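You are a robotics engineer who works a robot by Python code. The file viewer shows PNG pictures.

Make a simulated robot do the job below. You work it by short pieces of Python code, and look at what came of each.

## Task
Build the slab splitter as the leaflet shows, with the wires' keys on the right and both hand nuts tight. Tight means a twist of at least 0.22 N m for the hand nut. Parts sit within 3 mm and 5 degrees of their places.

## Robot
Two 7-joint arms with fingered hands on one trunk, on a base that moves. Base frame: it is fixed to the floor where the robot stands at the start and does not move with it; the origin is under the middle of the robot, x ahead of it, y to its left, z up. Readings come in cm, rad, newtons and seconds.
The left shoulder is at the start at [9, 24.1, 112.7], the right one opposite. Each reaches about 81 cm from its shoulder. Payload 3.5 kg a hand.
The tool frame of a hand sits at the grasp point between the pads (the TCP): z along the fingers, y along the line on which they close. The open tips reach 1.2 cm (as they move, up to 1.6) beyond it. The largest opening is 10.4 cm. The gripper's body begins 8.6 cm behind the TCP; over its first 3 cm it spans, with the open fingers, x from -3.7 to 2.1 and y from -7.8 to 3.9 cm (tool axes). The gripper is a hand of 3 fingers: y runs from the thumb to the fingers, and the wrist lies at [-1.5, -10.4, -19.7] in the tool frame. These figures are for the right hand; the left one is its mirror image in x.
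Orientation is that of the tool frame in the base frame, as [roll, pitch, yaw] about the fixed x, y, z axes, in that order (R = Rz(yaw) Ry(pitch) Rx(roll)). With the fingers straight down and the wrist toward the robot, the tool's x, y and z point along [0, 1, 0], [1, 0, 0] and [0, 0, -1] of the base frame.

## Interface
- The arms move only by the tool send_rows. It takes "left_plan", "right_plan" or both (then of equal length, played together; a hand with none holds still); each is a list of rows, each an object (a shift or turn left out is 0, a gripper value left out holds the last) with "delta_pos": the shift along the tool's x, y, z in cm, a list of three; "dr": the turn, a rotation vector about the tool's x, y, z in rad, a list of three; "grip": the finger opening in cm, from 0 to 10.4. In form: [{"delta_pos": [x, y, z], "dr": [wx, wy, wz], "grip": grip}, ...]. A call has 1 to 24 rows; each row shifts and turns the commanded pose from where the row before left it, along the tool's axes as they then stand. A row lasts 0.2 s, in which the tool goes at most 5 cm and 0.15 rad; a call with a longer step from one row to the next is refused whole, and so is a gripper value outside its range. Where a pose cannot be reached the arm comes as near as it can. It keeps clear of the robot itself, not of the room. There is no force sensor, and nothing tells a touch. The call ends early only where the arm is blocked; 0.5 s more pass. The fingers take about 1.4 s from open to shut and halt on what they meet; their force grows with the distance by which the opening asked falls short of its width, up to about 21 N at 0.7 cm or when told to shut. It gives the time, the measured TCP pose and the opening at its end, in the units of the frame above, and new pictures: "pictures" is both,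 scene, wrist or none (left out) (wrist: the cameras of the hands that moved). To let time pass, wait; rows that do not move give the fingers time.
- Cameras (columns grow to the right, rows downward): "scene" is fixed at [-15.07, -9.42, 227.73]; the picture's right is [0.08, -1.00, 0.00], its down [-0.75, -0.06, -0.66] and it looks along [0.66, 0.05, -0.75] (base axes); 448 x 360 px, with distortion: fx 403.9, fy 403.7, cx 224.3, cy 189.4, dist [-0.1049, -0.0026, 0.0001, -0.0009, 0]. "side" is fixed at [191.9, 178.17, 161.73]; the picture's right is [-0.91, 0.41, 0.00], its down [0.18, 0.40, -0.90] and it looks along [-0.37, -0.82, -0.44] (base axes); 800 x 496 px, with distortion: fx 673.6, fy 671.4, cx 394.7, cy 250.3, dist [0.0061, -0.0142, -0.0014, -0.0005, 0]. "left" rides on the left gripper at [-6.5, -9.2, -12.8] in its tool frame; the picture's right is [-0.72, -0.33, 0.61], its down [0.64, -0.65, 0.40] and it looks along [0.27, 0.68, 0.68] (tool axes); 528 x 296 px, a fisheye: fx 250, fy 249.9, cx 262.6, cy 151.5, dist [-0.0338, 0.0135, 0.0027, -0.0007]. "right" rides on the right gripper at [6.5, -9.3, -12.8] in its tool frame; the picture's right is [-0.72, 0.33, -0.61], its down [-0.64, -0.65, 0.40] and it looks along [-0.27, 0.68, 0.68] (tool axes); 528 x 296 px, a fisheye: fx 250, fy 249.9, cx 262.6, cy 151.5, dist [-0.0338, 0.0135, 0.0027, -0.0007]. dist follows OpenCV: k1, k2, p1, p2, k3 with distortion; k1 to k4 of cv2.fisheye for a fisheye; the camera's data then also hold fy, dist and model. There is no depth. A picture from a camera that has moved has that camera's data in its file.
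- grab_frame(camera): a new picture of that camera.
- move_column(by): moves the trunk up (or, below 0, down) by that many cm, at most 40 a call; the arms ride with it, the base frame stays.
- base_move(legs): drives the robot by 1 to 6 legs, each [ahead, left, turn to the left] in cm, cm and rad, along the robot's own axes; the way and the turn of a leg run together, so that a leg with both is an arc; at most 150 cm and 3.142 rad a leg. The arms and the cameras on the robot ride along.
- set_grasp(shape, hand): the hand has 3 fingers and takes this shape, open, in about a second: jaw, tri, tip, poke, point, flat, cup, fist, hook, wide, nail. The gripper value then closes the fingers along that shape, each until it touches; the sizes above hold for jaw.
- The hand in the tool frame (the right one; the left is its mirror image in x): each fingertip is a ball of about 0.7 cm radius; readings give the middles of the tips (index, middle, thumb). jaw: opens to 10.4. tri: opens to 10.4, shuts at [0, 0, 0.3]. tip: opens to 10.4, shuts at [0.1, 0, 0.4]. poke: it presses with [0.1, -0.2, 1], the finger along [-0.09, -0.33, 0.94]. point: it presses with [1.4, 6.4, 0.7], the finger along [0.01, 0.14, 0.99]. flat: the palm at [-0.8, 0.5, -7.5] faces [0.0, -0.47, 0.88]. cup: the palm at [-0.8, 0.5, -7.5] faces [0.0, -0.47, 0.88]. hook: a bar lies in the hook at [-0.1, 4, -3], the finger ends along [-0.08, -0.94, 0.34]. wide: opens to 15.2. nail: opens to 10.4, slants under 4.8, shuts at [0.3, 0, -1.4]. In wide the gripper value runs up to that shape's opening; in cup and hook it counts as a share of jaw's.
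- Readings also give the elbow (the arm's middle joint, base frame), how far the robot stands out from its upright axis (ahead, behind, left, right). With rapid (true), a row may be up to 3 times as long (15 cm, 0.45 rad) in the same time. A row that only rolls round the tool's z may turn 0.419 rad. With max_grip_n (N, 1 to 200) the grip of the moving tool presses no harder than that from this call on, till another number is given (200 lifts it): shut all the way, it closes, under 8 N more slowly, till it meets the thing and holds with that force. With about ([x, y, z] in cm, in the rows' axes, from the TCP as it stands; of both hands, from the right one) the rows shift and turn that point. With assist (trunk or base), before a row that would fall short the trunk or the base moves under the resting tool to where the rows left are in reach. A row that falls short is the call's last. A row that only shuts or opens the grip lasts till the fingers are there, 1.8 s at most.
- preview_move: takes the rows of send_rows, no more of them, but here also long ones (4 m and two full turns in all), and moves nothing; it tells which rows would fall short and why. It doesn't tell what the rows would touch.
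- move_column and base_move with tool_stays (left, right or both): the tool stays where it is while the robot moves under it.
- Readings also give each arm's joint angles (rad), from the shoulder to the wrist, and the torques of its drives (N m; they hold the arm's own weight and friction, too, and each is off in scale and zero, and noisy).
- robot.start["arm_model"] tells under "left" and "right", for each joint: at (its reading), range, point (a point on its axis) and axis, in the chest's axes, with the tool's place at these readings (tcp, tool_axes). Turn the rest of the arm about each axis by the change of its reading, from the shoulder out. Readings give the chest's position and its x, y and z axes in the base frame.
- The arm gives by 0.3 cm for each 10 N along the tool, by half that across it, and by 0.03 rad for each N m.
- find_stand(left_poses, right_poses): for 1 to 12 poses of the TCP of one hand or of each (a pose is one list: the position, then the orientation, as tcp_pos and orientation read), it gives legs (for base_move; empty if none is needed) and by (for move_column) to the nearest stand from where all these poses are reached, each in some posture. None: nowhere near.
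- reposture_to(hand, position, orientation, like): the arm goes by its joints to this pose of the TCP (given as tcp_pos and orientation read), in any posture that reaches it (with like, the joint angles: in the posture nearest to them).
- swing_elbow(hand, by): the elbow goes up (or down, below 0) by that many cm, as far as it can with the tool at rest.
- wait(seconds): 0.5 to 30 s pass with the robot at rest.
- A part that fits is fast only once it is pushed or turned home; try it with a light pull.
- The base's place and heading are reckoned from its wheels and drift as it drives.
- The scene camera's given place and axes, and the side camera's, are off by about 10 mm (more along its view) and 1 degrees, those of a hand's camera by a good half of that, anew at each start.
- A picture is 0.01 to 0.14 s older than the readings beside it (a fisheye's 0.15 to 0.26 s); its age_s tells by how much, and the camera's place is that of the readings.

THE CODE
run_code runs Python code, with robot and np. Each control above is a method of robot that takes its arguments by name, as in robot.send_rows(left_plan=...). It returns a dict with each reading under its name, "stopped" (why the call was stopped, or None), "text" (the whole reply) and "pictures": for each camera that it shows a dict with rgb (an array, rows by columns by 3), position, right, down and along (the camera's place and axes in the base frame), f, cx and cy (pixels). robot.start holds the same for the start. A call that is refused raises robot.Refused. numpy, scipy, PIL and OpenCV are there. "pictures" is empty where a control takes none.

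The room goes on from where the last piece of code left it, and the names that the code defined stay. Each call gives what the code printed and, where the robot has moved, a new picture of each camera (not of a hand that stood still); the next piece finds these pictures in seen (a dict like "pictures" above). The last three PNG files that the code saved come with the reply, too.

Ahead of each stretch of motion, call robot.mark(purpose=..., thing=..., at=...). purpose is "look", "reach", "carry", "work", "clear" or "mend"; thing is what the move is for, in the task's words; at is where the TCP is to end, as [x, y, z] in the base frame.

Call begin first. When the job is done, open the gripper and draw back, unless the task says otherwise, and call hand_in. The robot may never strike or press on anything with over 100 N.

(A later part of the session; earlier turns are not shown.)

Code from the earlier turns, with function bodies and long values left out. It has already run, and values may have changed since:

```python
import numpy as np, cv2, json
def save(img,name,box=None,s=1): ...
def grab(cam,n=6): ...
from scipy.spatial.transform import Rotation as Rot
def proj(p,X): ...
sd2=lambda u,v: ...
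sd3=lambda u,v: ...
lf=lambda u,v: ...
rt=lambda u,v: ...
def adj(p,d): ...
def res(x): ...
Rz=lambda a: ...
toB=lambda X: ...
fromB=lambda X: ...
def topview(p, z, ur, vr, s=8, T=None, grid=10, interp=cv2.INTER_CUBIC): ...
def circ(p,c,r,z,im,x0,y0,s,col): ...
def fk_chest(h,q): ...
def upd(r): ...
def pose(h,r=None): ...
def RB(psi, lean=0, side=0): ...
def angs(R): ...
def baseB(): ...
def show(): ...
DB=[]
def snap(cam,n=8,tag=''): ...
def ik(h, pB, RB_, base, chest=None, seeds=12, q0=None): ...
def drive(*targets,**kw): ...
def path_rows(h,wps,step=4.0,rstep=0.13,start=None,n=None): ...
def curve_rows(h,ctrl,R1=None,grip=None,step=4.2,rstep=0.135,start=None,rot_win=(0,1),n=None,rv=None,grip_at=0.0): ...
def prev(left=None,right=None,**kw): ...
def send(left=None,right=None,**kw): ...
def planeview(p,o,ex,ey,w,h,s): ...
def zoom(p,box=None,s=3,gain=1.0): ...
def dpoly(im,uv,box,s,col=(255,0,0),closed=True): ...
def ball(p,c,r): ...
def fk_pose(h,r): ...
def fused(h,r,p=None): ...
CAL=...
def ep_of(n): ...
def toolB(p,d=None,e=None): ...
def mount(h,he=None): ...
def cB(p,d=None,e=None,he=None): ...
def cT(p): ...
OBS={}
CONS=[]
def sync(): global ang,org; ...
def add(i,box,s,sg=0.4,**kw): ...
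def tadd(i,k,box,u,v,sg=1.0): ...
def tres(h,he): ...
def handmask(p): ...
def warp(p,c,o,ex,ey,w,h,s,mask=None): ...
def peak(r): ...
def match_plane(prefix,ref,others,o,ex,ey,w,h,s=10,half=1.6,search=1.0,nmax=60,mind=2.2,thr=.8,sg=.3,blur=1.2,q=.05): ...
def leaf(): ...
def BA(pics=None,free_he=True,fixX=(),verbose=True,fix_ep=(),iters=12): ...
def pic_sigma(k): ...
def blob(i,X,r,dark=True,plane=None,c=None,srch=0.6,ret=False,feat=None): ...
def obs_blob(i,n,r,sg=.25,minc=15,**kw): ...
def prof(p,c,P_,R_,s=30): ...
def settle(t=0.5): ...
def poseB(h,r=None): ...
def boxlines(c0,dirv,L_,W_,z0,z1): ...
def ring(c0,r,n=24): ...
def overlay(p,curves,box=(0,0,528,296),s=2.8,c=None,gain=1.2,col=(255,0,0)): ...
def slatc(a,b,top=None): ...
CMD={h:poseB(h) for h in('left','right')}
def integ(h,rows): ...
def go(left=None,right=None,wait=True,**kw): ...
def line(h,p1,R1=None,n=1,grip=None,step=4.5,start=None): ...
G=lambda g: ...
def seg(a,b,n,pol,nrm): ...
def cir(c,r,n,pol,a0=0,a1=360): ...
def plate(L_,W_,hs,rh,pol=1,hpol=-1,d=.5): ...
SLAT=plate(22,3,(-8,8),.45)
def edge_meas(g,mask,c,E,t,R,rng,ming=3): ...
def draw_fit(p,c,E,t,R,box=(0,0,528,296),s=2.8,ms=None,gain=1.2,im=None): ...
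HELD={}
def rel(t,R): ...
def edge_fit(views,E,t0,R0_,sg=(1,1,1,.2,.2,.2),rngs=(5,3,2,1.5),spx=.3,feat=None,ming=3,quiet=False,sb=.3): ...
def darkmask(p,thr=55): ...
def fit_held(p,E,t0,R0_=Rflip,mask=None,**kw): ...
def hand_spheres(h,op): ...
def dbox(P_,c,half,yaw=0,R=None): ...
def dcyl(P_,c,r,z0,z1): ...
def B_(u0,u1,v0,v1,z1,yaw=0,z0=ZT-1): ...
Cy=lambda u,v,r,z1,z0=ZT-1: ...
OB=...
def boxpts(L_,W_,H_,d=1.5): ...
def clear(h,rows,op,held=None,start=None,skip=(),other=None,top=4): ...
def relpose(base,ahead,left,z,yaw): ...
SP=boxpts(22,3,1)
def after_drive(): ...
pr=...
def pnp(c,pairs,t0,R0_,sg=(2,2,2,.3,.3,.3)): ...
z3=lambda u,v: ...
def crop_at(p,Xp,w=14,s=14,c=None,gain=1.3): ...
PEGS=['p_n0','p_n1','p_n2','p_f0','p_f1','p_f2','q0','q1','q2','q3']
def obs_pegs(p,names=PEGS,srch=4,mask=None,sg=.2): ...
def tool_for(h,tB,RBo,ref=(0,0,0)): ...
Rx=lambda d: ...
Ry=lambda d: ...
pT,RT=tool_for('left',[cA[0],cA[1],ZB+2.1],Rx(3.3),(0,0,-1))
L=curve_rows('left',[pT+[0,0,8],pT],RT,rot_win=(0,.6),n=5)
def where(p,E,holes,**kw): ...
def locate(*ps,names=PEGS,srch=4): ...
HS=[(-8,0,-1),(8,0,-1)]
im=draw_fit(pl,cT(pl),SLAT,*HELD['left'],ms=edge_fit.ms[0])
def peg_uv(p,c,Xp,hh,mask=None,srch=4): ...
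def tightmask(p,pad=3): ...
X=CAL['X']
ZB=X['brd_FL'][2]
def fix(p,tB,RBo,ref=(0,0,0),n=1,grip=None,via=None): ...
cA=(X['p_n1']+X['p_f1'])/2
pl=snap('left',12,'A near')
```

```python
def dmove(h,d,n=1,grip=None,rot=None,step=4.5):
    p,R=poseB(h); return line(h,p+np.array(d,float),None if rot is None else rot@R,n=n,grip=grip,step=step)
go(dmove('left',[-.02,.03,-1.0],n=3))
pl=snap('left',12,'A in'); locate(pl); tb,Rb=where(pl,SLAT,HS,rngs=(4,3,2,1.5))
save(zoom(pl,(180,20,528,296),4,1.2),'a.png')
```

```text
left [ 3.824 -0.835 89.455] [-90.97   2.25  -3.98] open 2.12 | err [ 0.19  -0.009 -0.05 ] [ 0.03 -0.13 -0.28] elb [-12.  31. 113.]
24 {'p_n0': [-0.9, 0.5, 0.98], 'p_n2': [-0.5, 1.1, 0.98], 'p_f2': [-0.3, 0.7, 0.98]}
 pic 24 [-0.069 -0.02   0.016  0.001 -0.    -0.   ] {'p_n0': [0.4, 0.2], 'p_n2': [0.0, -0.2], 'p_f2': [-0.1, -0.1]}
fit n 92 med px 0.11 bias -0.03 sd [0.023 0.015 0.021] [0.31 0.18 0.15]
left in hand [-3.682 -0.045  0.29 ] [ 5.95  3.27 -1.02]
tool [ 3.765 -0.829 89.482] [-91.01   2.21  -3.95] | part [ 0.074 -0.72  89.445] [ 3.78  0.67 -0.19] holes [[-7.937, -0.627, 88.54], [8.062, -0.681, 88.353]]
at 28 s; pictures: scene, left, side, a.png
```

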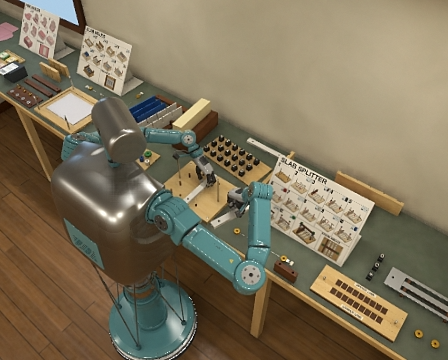

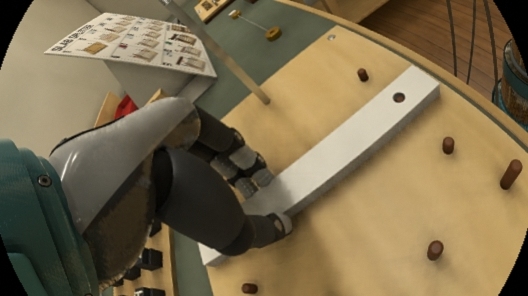

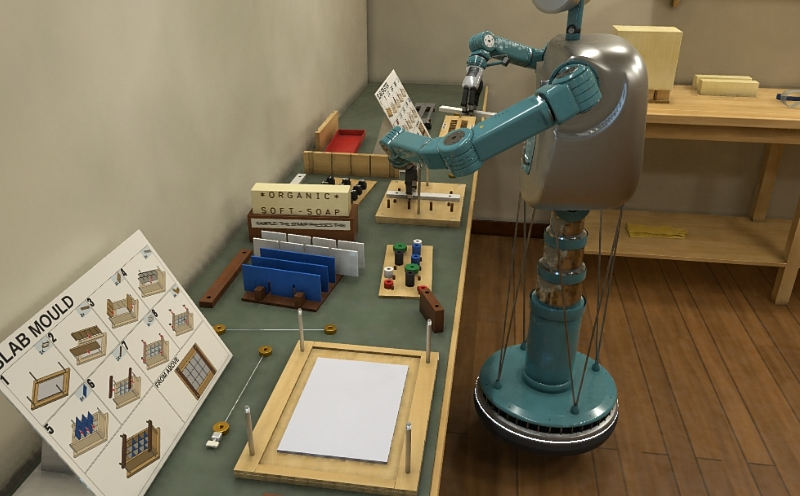

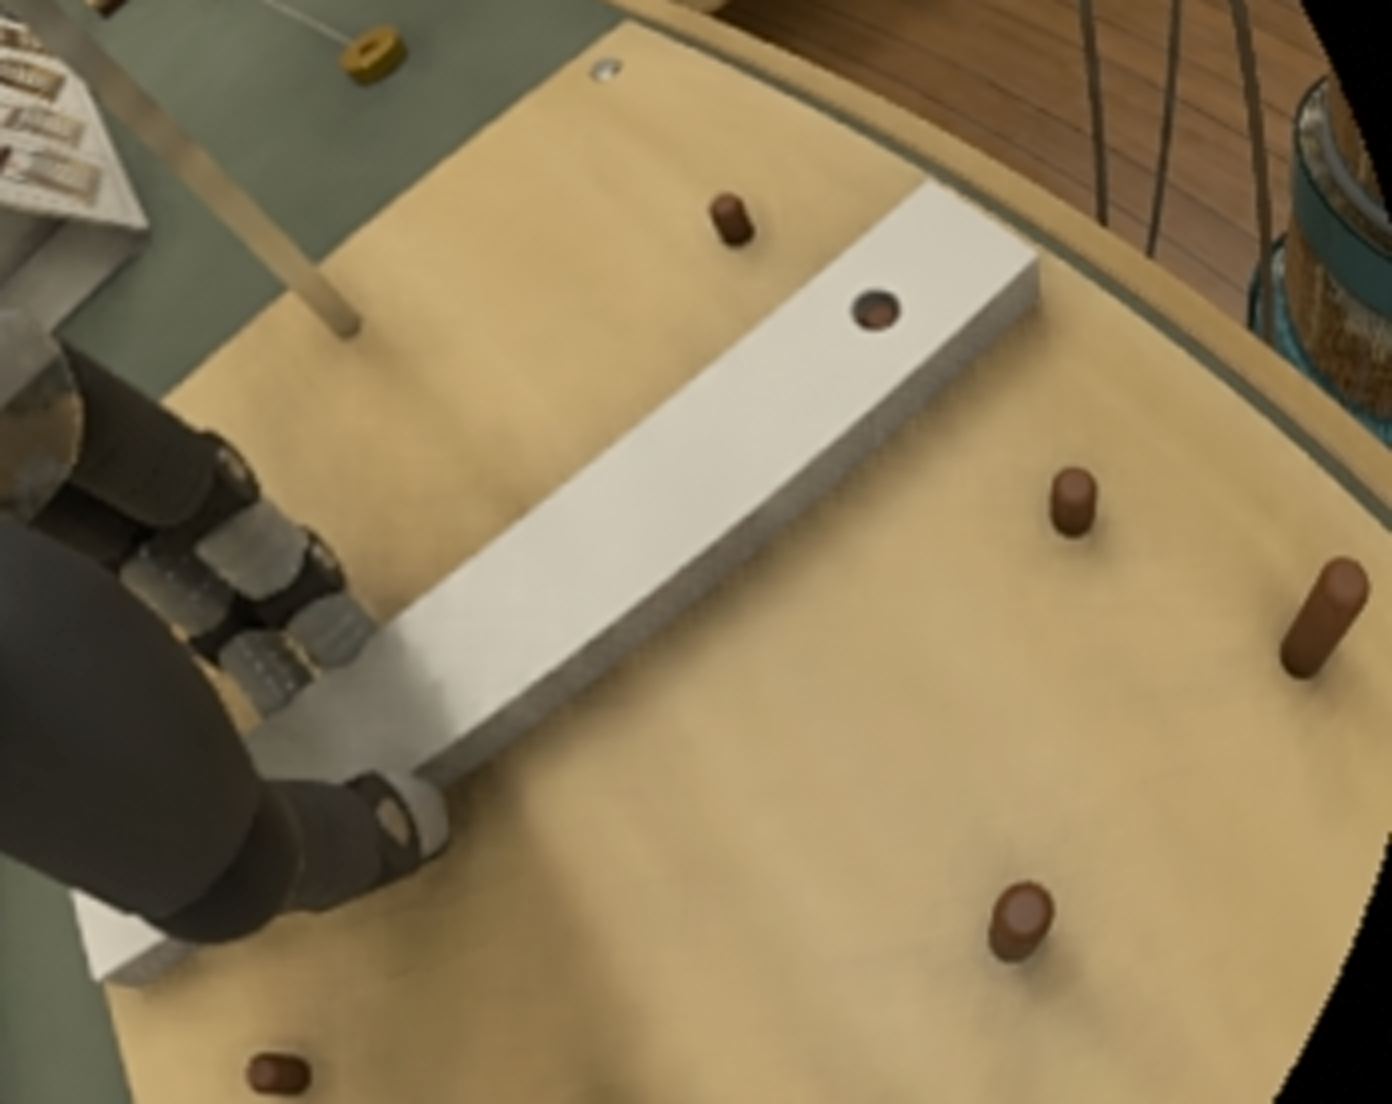

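```python
go(dmove('left',[-.08,-.05,-.2])+G(3.9),wait=False)
robot.mark(purpose='clear',thing='first slat',at=list(fromB([3,20,109])))
p,R=poseB('left')
L=curve_rows('left',[p+[0,-1,12],p+[0,0,20],[2,22,110]],RB(-60),rot_win=(.4,1))
cB_=(X['p_n2']+X['p_f2'])/2
print(len(L),clear('left',L,4)); print(prev(L))
go(L); pl=snap('left',12,'A done'); pr=snap('right',12,'B wait')
HELD['right']=fit_held(pr,SLAT,*HELD['right'])
locate(pl)
tA,RA=edge_fit([(pl,cB(pl),tightmask(pl))],SLAT,[cA[0],cA[1],ZB+1],np.eye(3),sg=(.3,.3,.3,.03,.03,.03),rngs=(2,1.5)); print(tA,Rot.from_matrix(RA).as_euler('xyz',degrees=True))
save(draw_fit(pl,cB(pl),SLAT,tA,RA),'a.png')
```

```text
left [ 3.882 -1.021 89.47 ] [-90.96   2.34  -3.86] open 3.88 | err [ 0.328 -0.145  0.165] [-0.06 -0.25 -0.26] elb [-12.  30. 113.]
9 [('rodL', (1.0, 0, 20)), ('board', (1.52, 0, 2)), ('table', (3.52, 0, 2)), ('rodR', (5.39, 0, 5))]
every row is in reach
left fingertips at the last pose, as now bent (base frame): [[117.1, 28.0, 109.4], [118.8, 28.0, 109.4], [117.9, 33.4, 109.6]]
left [  1.897  21.784 109.905] [-60.18  -0.15   0.13] open 3.76 | err [ 0.241 -0.332  0.038] [ 0.13 -0.29 -0.44] elb [-22.  50. 124.]
fit n 93 med px 0.11 bias 0.02 sd [0.011 0.012 0.018] [0.3  0.13 0.1 ]
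right in hand [-0.12  -0.325 -0.058] [ 5.91 -0.6   0.73]
25 {'p_n0': [-0.5, -0.1, 0.98], 'p_n2': [-0.6, -0.1, 0.99], 'p_f0': [-0.7, -0.2, 1.01], 'p_f2': [-0.5, -0.1, 1.0], 'q0': [-0.5, -0.1, 1.04], 'q1': [-0.5, -0.1, 1.05], 'q3': [-0.6, -0.2, 1.01]}
 pic 25 [-0.041  0.01  -0.021  0.001  0.001 -0.001] {'p_n0': [0.0, -0.0], 'p_n2': [0.1, -0.1], 'p_f0': [0.2, 0.1], 'p_f2': [-0.0, 0.0], 'q0': [0.0, 0.0], 'q1': [-0.0, -0.1], 'q3': [0.1, 0.1]}
fit n 134 med px 0.06 bias 0.19 sd [0.017 0.064 0.078] [0.49 0.52 0.46]
[ 0.042 -0.944 89.198] [ 5.297 -1.367  1.091]
at 32 s; pictures: scene, left, side, a.png
```

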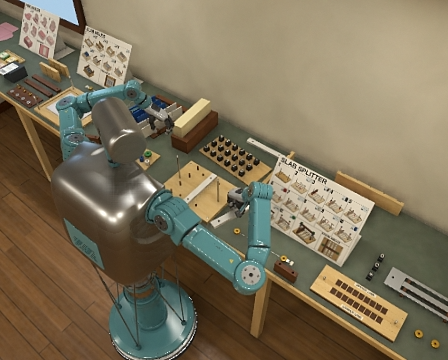

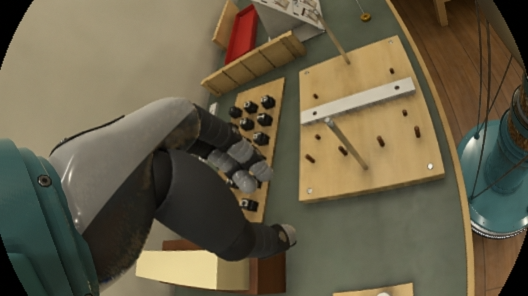

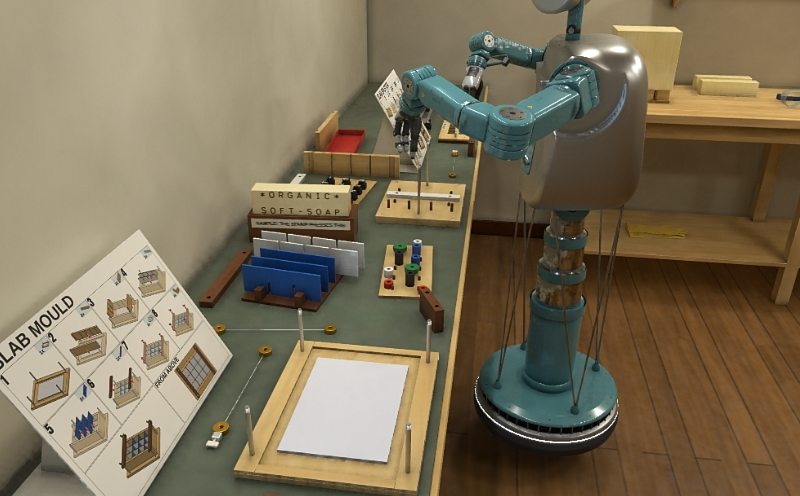

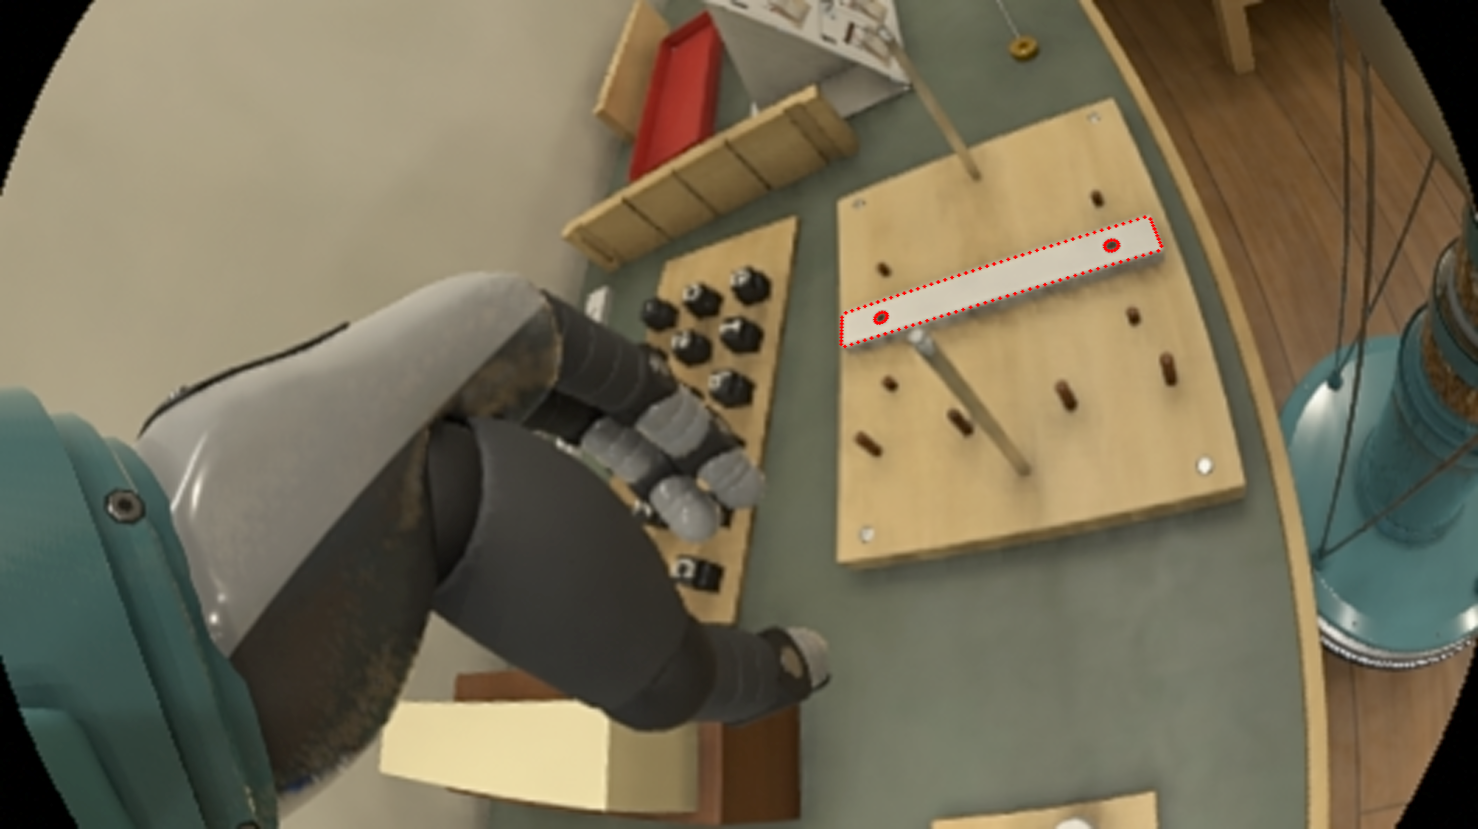

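```python
for W_ in(2.7,2.8,2.9):
    E=plate(22,W_,(-8,8),.45); print('W',W_)
    for i in(13,15):
        t,R=edge_fit([(DB[i],cB(DB[i]),darkmask(DB[i]))],E,(X['slatB_h1']+X['slatB_h2'])/2,Rz(-.023),rngs=(3,2,1.5)); print(t,Rot.from_matrix(R).as_euler('xyz',degrees=True))
    t,R=edge_fit([(pl,cB(pl),tightmask(pl))],E,[cA[0],cA[1],ZB+1],np.eye(3),rngs=(2,1.5)); print(t,Rot.from_matrix(R).as_euler('xyz',degrees=True))
s2=grab('side',6); s2['cam']='side'
save(np.vstack([zoom(s2,(370,170,480,235),10),zoom(pl,(290,60,430,140),7.86)[:,:1100]]),'a.png')
```

```text
W 2.7
fit n 81 med px 0.05 bias 0.32 sd [0.014 0.017 0.03 ] [0.56 0.21 0.1 ]
[ 26.953 -75.561  87.272] [ 3.386 -0.384 -1.725]
fit n 88 med px 0.06 bias 0.31 sd [0.011 0.013 0.019] [0.39 0.14 0.09]
[ 26.954 -75.528  87.225] [ 2.628 -0.152 -1.596]
fit n 132 med px 0.06 bias 0.33 sd [0.018 0.071 0.088] [0.62 0.62 0.5 ]
[ 0.053 -0.99  89.134] [ 0.074 -1.43   1.143]
W 2.8
fit n 81 med px 0.04 bias 0.22 sd [0.013 0.016 0.029] [0.46 0.19 0.1 ]
[ 26.95  -75.554  87.273] [-0.071 -0.359 -1.707]
fit n 87 med px 0.04 bias 0.20 sd [0.011 0.012 0.018] [0.33 0.13 0.08]
[ 26.949 -75.521  87.226] [-0.049 -0.185 -1.607]
fit n 132 med px 0.06 bias 0.29 sd [0.018 0.071 0.087] [0.58 0.61 0.51]
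[ 0.049 -0.987 89.14 ] [ 2.148 -1.501  1.2  ]
W 2.9
fit n 82 med px 0.05 bias 0.12 sd [0.014 0.017 0.031] [0.44 0.2  0.11]
[ 26.946 -75.548  87.273] [-2.981 -0.387 -1.717]
fit n 87 med px 0.06 bias 0.10 sd [0.011 0.013 0.02 ] [0.32 0.13 0.09]
[ 26.944 -75.514  87.226] [-2.388 -0.236 -1.632]
fit n 132 med px 0.06 bias 0.26 sd [0.018 0.071 0.088] [0.54 0.61 0.52]
[ 0.045 -0.984 89.147] [ 4.017 -1.55   1.239]
at 32 s; pictures: a.png
```

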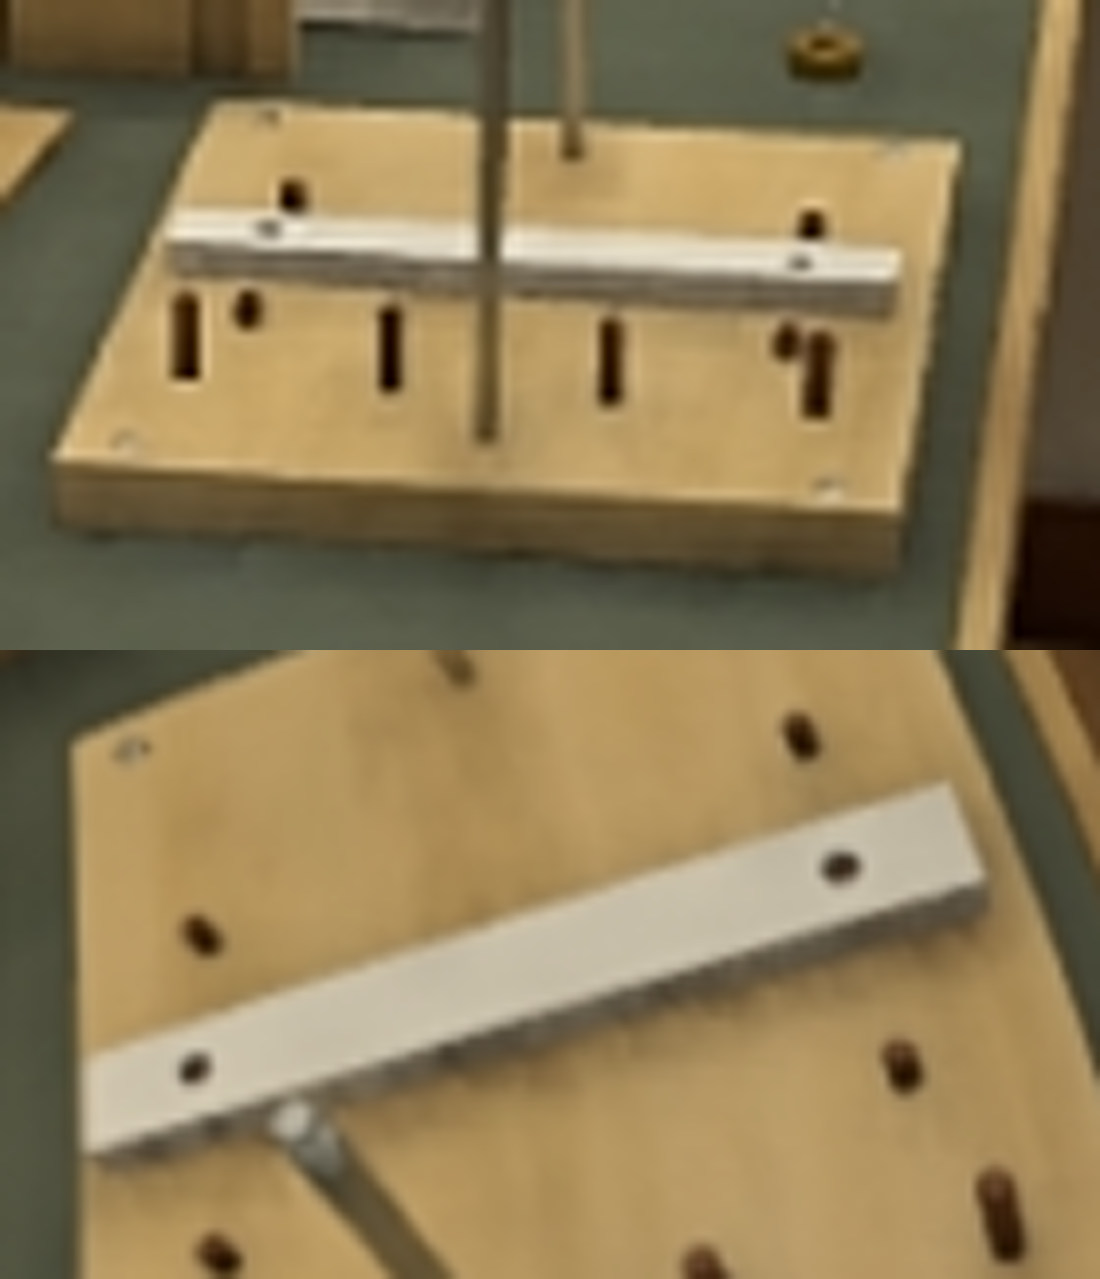

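```python
SLAT=plate(22,2.8,(-8,8),.45); SP=boxpts(22,2.8,1.2); HS=[(-8,0,-1.2),(8,0,-1.2)]
t,R=edge_fit([(pl,cB(pl),tightmask(pl))],SLAT,[cA[0],cA[1],ZB+1.2],np.eye(3),sg=(.03,.02,.3,.01,.05,.002),rngs=(2,1.5)); print(t,Rot.from_matrix(R).as_euler('xyz',degrees=True))
OB['slatM']=B_(-11,11,-2.15,.67,ZB+1.2)
for n in PEGS[6:]: OB[n]=Cy(X[n][0],X[n][1],.4,ZB+2.5)
HELD['right']=fit_held(pr,SLAT,*HELD['right'])
pT,RT=tool_for('right',[cB_[0],cB_[1],ZB+2.0],Rz(np.pi),(0,0,-1.2)); print(pT,angs(RT))
Rr=curve_rows('right',[[-4,-8,112],[0,3,110],pT+[0,0,12],pT],RT,rot_win=(0,.6)); print(len(Rr),clear('right',Rr,3,(SP,HELD['right']),top=6)); print(prev(None,Rr))
robot.mark(purpose='carry',thing='second slat',at=list(fromB(pT-[0,0,2])))
```

```text
fit n 132 med px 0.08 bias 0.17 sd [0.013 0.018 0.023] [0.41 0.14 0.1 ]
[ 0.039 -0.749 89.434] [ 1.046 -0.084  0.049]
fit n 93 med px 0.08 bias 0.20 sd [0.01  0.011 0.016] [0.31 0.11 0.09]
right in hand [-0.122 -0.336 -0.058] [ 1.5  -0.68  0.75]
[-0.164  4.286 91.274] [90.737  1.503  0.675]
12 [('slatM', (1.32, 11, 2)), ('q2', (1.7, 11, 1)), ('rodL', (1.87, 11, 5)), ('q1', (1.88, 11, 0)), ('board', (2.02, 11, 2)), ('q0', (2.53, 11, 79))]
every row is in reach
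right fingertips at the last pose, as now bent (base frame): [[107.0, 18.4, 90.9], [108.5, 17.5, 90.9], [105.6, 14.9, 90.9]]
at 32 s; pictures: scene, side
```

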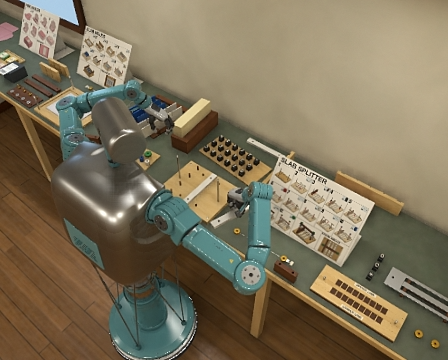

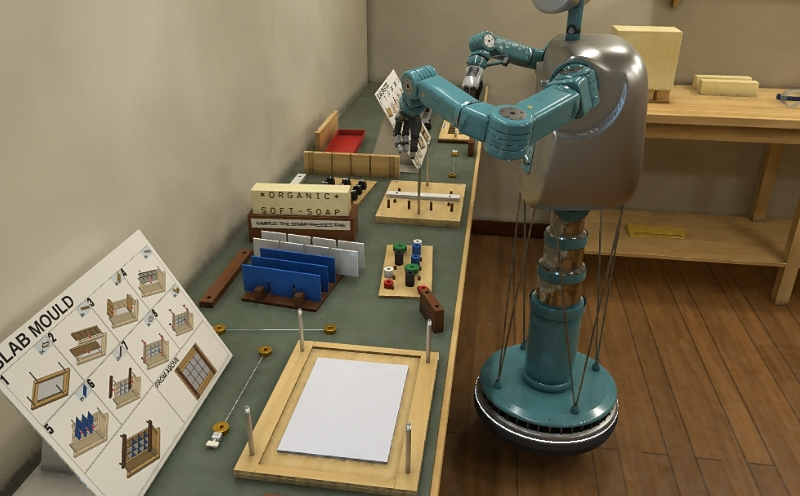

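```python
go(None,Rr)
pr=snap('right',12,'B over'); pl=snap('left',12,'B over'); locate(pr,pl)
tb,Rb=where(pr,SLAT,HS,rngs=(3,2,1.5)); print(X['p_n2'],X['p_f2'])
im=draw_fit(pr,cT(pr),SLAT,*HELD['right'],ms=edge_fit.ms[0])
for n in PEGS: dpoly(im,proj(cB(pr),ring([X[n][0],X[n][1],ZB],.39)),(0,0),2.8,(0,255,255))
save(im,'a.png'); save(draw_fit(pl,cB(pl),SLAT,tb,Rb,box=(260,0,460,200),s=5),'b.png')
```

```text
right [-0.058  4.129 91.075] [90.72  1.63  0.68] open 1.86 | err [ 0.012 -0.129 -0.21 ] [0.15 0.01 0.11] elb [-16. -29. 107.]
27 {'p_n0': [-2.4, 1.8, 1.05], 'p_n1': [-1.2, -1.6, 1.05]}
28 {'p_n0': [-0.5, -0.7, 1.03], 'q0': [-0.5, -1.0, 1.04], 'q1': [-0.5, -0.6, 1.02], 'q3': [-0.4, -0.7, 1.03]}
 pic 27 [ 0.087 -0.002 -0.025  0.    -0.     0.   ] {'p_n0': [1.2, -3.0], 'p_n1': [0.2, 0.5]}
 pic 28 [-0.021  0.055 -0.035  0.002  0.    -0.001] {'p_n0': [0.0, 0.1], 'q0': [0.1, 0.3], 'q1': [0.1, -0.1], 'q3': [0.0, 0.1]}
fit n 92 med px 0.08 bias 0.18 sd [0.011 0.01  0.015] [0.3  0.12 0.08]
right in hand [-0.158 -0.368 -0.068] [ 1.51 -0.87  0.96]
tool [ 0.035  4.15  91.038] [90.71  1.64  0.65] | part [ 0.198  3.783 91.093] [ -0.13   0.21 179.76] holes [[8.203, 3.752, 89.923], [-7.797, 3.82, 89.864]]
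[-8.036  3.949 88.584] [ 7.962  3.95  88.584]
at 36 s; pictures: scene, right, side, a.png, b.png
```

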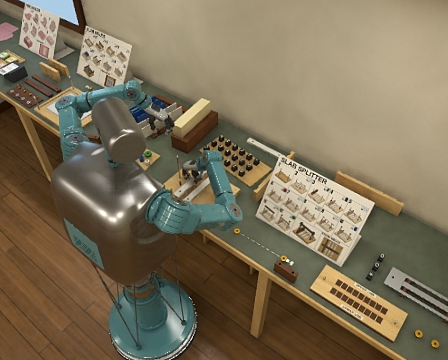

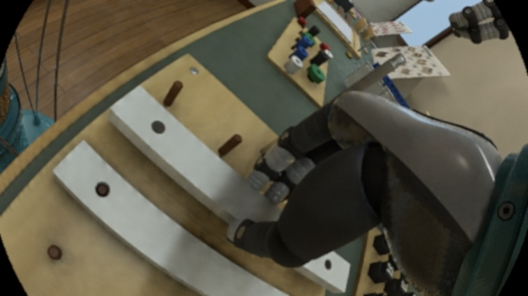

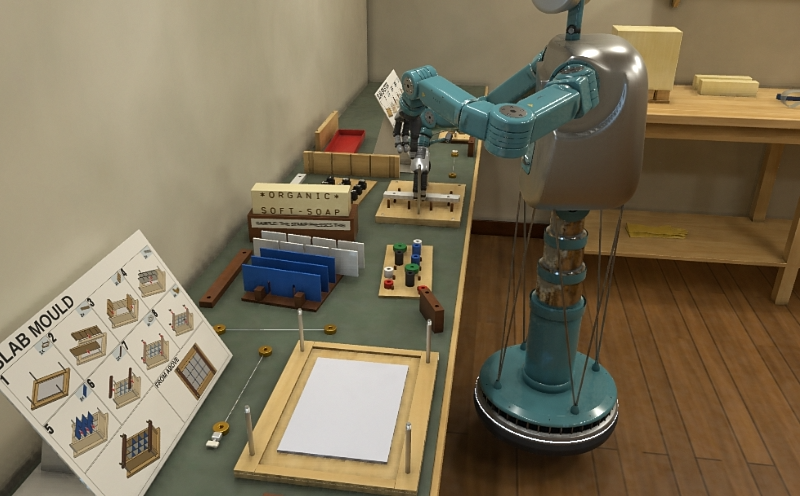

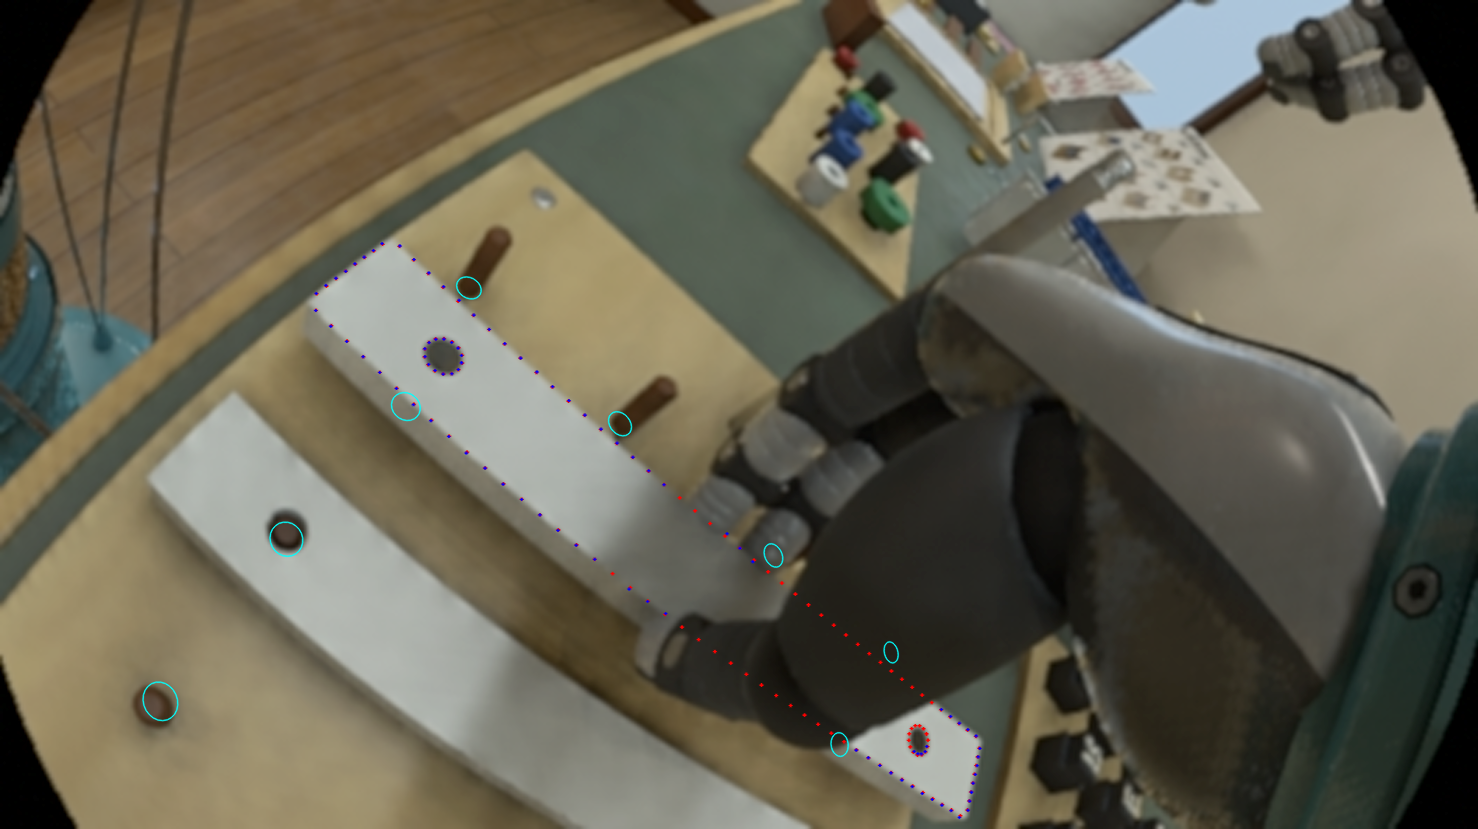

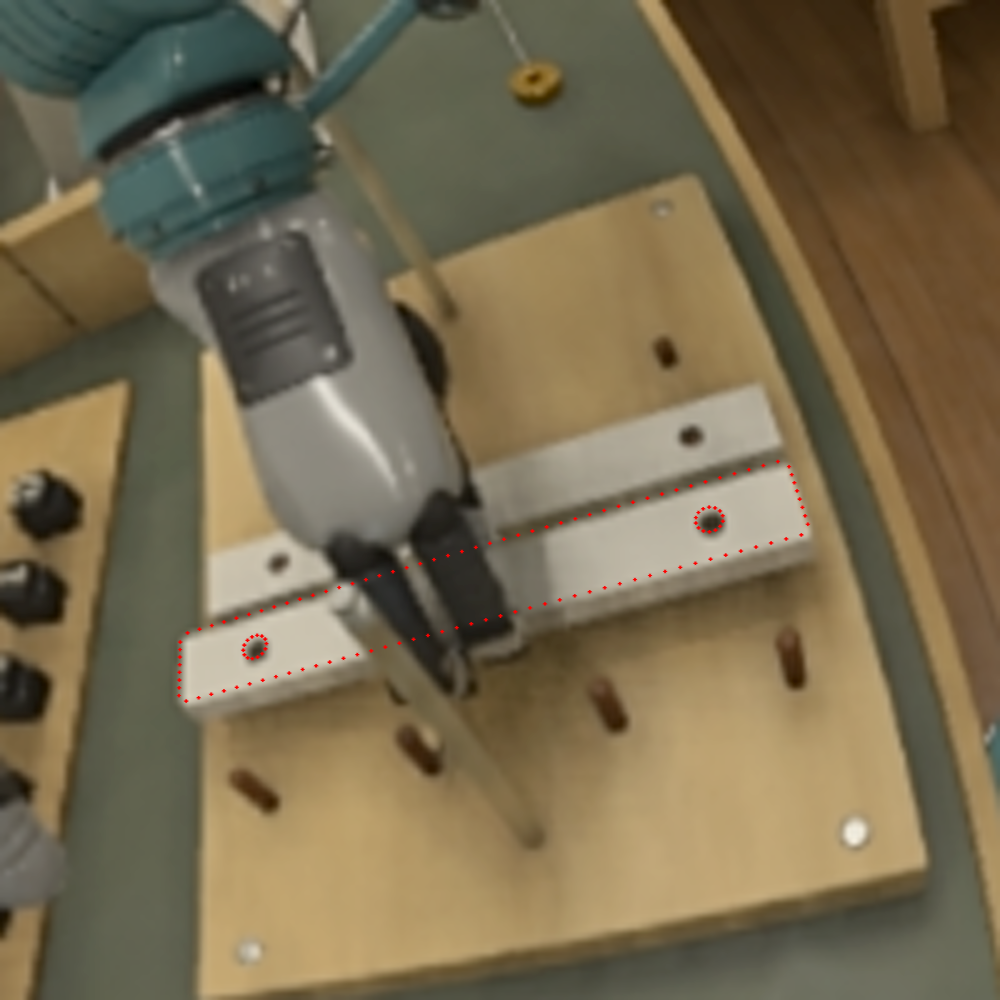

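```python
OBS.pop((27,'p_n1')); CAL['pic'][27]=np.zeros(6)
PEGS_free=[n for n in PEGS if n not in('p_n1','p_f1')]
X['sM_n']=np.array([-7.96,-.75,89.42]); X['sM_f']=np.array([8.04,-.75,89.42])
X['hB_n']=tb+Rb@[8,0,0]; X['hB_f']=tb+Rb@[-8,0,0]
for i in(25,27,28):
    for n in['sM_n','sM_f']+(['hB_n','hB_f'] if i>25 else []):
        uv=proj(cB(DB[i]),X[n])[0]
        if uv[1]<290: Pt=blob(i,X[n],.45,ret=True,srch=.4); OBS[i,n]=(proj(cB(DB[i]),Pt[0])[0],.2); print(i,n,Pt[0]-X[n],Pt[1:3])
for i in(20,21,25,27,28):
    Pt=blob(i,X['screwFL'],.4,dark=False,ret=True,srch=.4,feat=lambda a:a[...,2]); print(i,'screw',Pt[0]-X['screwFL'],Pt[1:3])
add(27,(0,0),2.8,.5,brd_FL=(528,149),tray_b=(746,160),tray_a=(901,301),green1=(889,203),screwFL=(543,198))
add(28,(260,0),5,.4,brd_FL=(928,862),brd_FR=(696,174),screwFL=(855,831),eyeA_L=(536,78))
add(25,(0,0),2.8,.4,brd_FL=(1244,484),brd_FR=(1113,98),brd_BR=(836,201),brd_BL=(838,563),screwFL=(1204,465),eyeA_L=(1024,46))
CONS.append((['sM_n','sM_f'],lambda X:np.r_[np.linalg.norm(X[0]-X[1])-16,X[0,2]-X[1,2]]/.01)); CONS.append((['hB_n','hB_f'],lambda X:(np.linalg.norm(X[0]-X[1])-16)/.01))
BA(verbose=6); X=CAL['X']
for n in PEGS+['sM_n','sM_f','hB_n','hB_f','brd_FL','slatA_h1','eyeA_L']: print(n,X[n],BA.sd['X',n])
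print({k:e.round(1).tolist() for k,e in BA.errs.items() if k[0]==27})
im=zoom(pr,(20,60,280,290),5,1.3); c=cB(pr)
for n in ['p_n0','q0','q1']:
    hh=1 if n[0]=='p' else 2.5
    for d in(-1,1): dpoly(im,proj(c,ring(X[n]+[0,0,d*hh/2],.39)),(20,60),5,(0,255,255))
save(im,'a.png')
```

```text
25 sM_n [ 0.007 -0.014  0.   ] (np.float32(0.4428739), np.float32(126.96126))
25 sM_f [-0.045 -0.038  0.   ] (np.float32(0.44821635), np.float32(123.053085))
27 sM_n [-0.081 -0.189  0.   ] (np.float32(0.45051128), np.float32(128.13121))
27 hB_n [-0.091  0.02   0.   ] (np.float32(0.45521894), np.float32(112.31564))
27 hB_f [-0.047 -0.001  0.   ] (np.float32(0.4354247), np.float32(130.48573))
28 sM_n [-0.015 -0.027  0.   ] (np.float32(0.4469041), np.float32(110.72348))
28 sM_f [-0.042 -0.031  0.   ] (np.float32(0.46379268), np.float32(106.32618))
28 hB_n [-0.031  0.182  0.   ] (np.float32(0.4384559), np.float32(126.21562))
28 hB_f [-0.075  0.2    0.   ] (np.float32(0.448192), np.float32(120.68206))
20 screw [-0.003 -0.002  0.   ] (np.float32(0.3668905), np.float32(78.790054))
21 screw [ 0.056 -0.01   0.   ] (np.float32(0.4387969), np.float32(23.75785))
25 screw [ 0.008 -0.057  0.   ] (np.float32(0.35948756), np.float32(111.79747))
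27 screw [ 0.075 -0.103  0.   ] (np.float32(0.32134616), np.float32(32.26911))
28 screw [ 0.026 -0.039  0.   ] (np.float32(0.36112392), np.float32(107.91959))
('he', 'left') [-0.1279, -0.0081, -0.5704, 0.0085, -0.0069, -0.0067] sd [0.0405, 0.0379, 0.049, 0.0009, 0.0009, 0.0013]
('he', 'right') [-0.3662, 0.6897, 0.2508, 0.0006, -0.0048, -0.0101] sd [0.039, 0.0352, 0.0492, 0.0011, 0.0012, 0.0012]
('ep', 1) [104.4653, 12.2344, -0.5813] sd [0.0993, 0.0883, 0.002]
('ep', 2) [104.451, 12.8875, -0.5586] sd [0.0613, 0.0717, 0.0014]
pic 22 left A over 4 med 0.14 [ 0.026 -0.007  0.008 -0.    -0.     0.   ] []
pic 23 left A near 2 med 0.09 [-0.022  0.003 -0.01   0.    -0.    -0.   ] []
pic 24 left A in 3 med 0.10 [-0.031 -0.016  0.025  0.    -0.    -0.   ] []
pic 25 left A done 15 med 0.12 [-0.027 -0.007  0.    -0.     0.001 -0.   ] []
pic 27 right B over 9 med 0.11 [ 0.022  0.025 -0.019  0.    -0.     0.   ] []
pic 28 left B over 12 med 0.10 [-0.009  0.04  -0.017  0.001 -0.    -0.   ] []
p_n0 [-8.02  -5.461 88.564] [0.04  0.075 0.05 ]
p_n1 [-8.019 -0.757 88.565] [0.04  0.074 0.05 ]
p_n2 [-8.019  3.948 88.565] [0.04  0.074 0.05 ]
p_f0 [ 7.979 -5.462 88.565] [0.04  0.075 0.05 ]
p_f1 [ 7.977 -0.757 88.565] [0.04  0.074 0.05 ]
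p_f2 [ 7.976  3.949 88.564] [0.04  0.074 0.05 ]
q0 [-9.217  8.251 89.328] [0.042 0.074 0.056]
q1 [-3.222  8.252 89.327] [0.041 0.074 0.056]
q2 [ 3.157  8.251 89.328] [0.044 0.074 0.057]
q3 [ 9.152  8.251 89.328] [0.045 0.074 0.057]
sM_n [-7.975 -0.815 89.373] [0.042 0.076 0.055]
sM_f [ 8.025 -0.823 89.373] [0.042 0.085 0.055]
hB_n [-7.834  3.946 90.998] [0.043 0.079 0.056]
hB_f [ 8.167  3.884 91.041] [0.044 0.079 0.055]
brd_FL [-11.983  14.858  88.114] [0.049 0.08  0.062]
slatA_h1 [ -0.031 -27.043  87.145] [0.059 0.088 0.059]
eyeA_L [ -6.929 -27.23   86.889] [0.052 0.084 0.059]
{(27, 'brd_FL'): [-1.0, 0.2], (27, 'green1'): [0.2, -0.3], (27, 'tray_a'): [0.2, 0.0], (27, 'tray_b'): [-0.0, -0.1], (27, 'p_n0'): [0.0, -0.1], (27, 'screwFL'): [-0.1, 0.2], (27, 'sM_n'): [0.1, 0.0], (27, 'hB_n'): [0.0, 0.0], (27, 'hB_f'): [-0.0, -0.0]}
at 36 s; pictures: a.png
```

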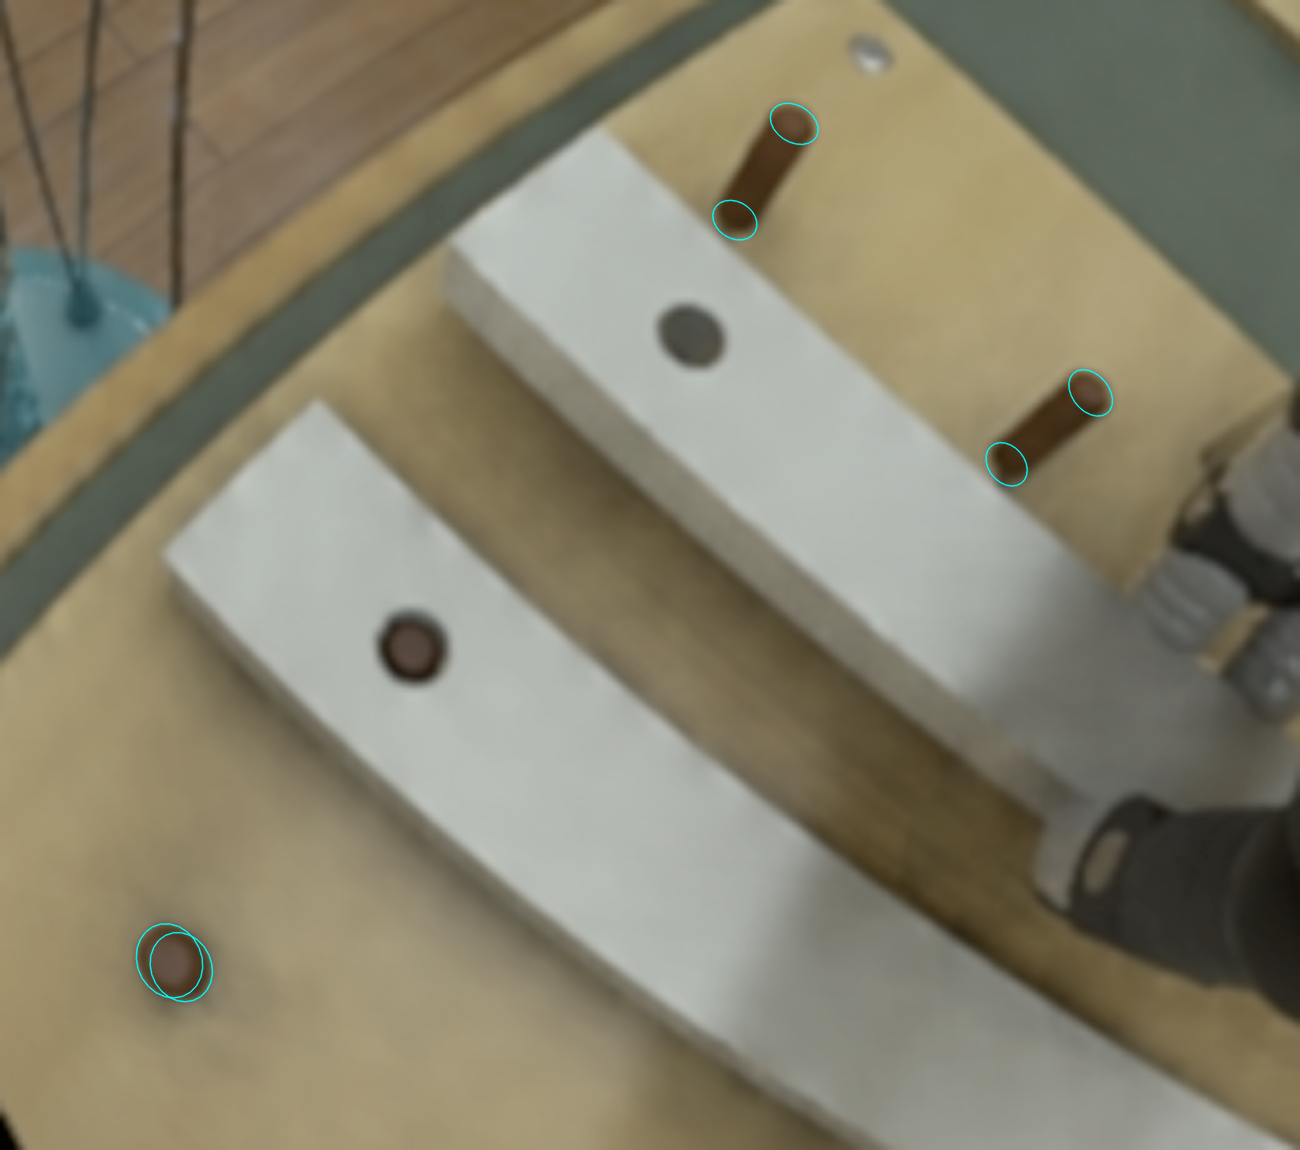

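```python
ZB=88.14
tb,Rb=where(pr,SLAT,HS,rngs=(2,1.5)); cB_=(X['p_n2']+X['p_f2'])/2
for h in CMD: CMD[h]=poseB(h)
go(None,fix(pr,[cB_[0],cB_[1],ZB+1.35],Rz(np.pi),(0,0,-1.2),n=2))
pr=snap('right',12,'B near'); obs_blob(pr['id'],'sM_n',.45,srch=.3); locate(pr,names=['p_n0'])
tb,Rb=where(pr,SLAT,HS,rngs=(2,1.5))
e=np.array([tb+Rb@HS[1]-X['p_n2'],tb+Rb@HS[0]-X['p_f2']]); print(e)
if np.abs(e[:,:2]).max()<.12:
    zb=(tb+Rb@[0,0,-1.2])[2]
    go(None,dmove('right',np.r_[-.6*e[:,:2].mean(0),ZB+.05-zb],n=3))
    pr=snap('right',12,'B in'); obs_blob(pr['id'],'sM_n',.45,srch=.3); locate(pr,names=['p_n0']); tb,Rb=where(pr,SLAT,HS,rngs=(3,2,1.5))
save(zoom(pr,(20,40,380,296),3.8,1.3),'a.png')
```

```text
fit n 92 med px 0.08 bias 0.18 sd [0.011 0.01  0.015] [0.3  0.11 0.08]
right in hand [-0.212 -0.296  0.027] [ 1.48 -0.88  0.93]
tool [-0.056  4.226 91.044] [90.69  1.65  0.66] | part [ 0.159  3.933 91.007] [ -0.17   0.21 179.77] holes [[8.163, 3.904, 89.836], [-7.837, 3.969, 89.777]]
right [-0.256  4.257 90.873] [90.64  1.24  1.  ] open 1.86 | err [0.01  0.066 0.115] [-0.23  0.1  -0.29] elb [-16. -28. 107.]
29 {'p_n0': [0.2, 0.5, 1.03]}
 pic 29 [-0.023  0.01  -0.004  0.     0.    -0.   ] {'sM_n': [-0.1, 0.0], 'p_n0': [0.0, -0.1]}
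fit n 92 med px 0.05 bias 0.17 sd [0.01  0.01  0.015] [0.3  0.11 0.08]
right in hand [-0.207 -0.284  0.049] [ 1.21 -0.99  0.93]
tool [-0.272  4.274 90.894] [90.57  1.22  1.01] | part [-0.062  3.994 90.835] [ -0.01  -0.03 179.65] holes [[7.937, 3.945, 89.631], [-8.063, 4.043, 89.639]]
[[-0.044  0.095  1.075]
 [-0.039 -0.004  1.067]]
right [-0.296  4.313 89.486] [90.57  1.25  1.02] open 1.86 | err [-0.057  0.143  0.173] [-0.22  0.12 -0.36] elb [-16. -28. 107.]
30 {'p_n0': [0.0, 0.3, 1.02]}
 pic 30 [-0.007  0.009  0.005 -0.     0.    -0.   ] {'sM_n': [0.0, -0.0], 'p_n0': [0.0, 0.0]}
fit n 94 med px 0.05 bias 0.15 sd [0.01  0.01  0.014] [0.3  0.11 0.08]
right in hand [-0.223 -0.313  0.066] [ 0.86 -1.77  0.85]
tool [-0.322  4.323 89.478] [90.56  1.22  1.  ] | part [-0.097  4.014 89.402] [ -0.36   0.76 179.71] holes [[7.918, 3.982, 88.308], [-8.08, 4.062, 88.096]]
at 38 s; pictures: scene, right, side, a.png
```

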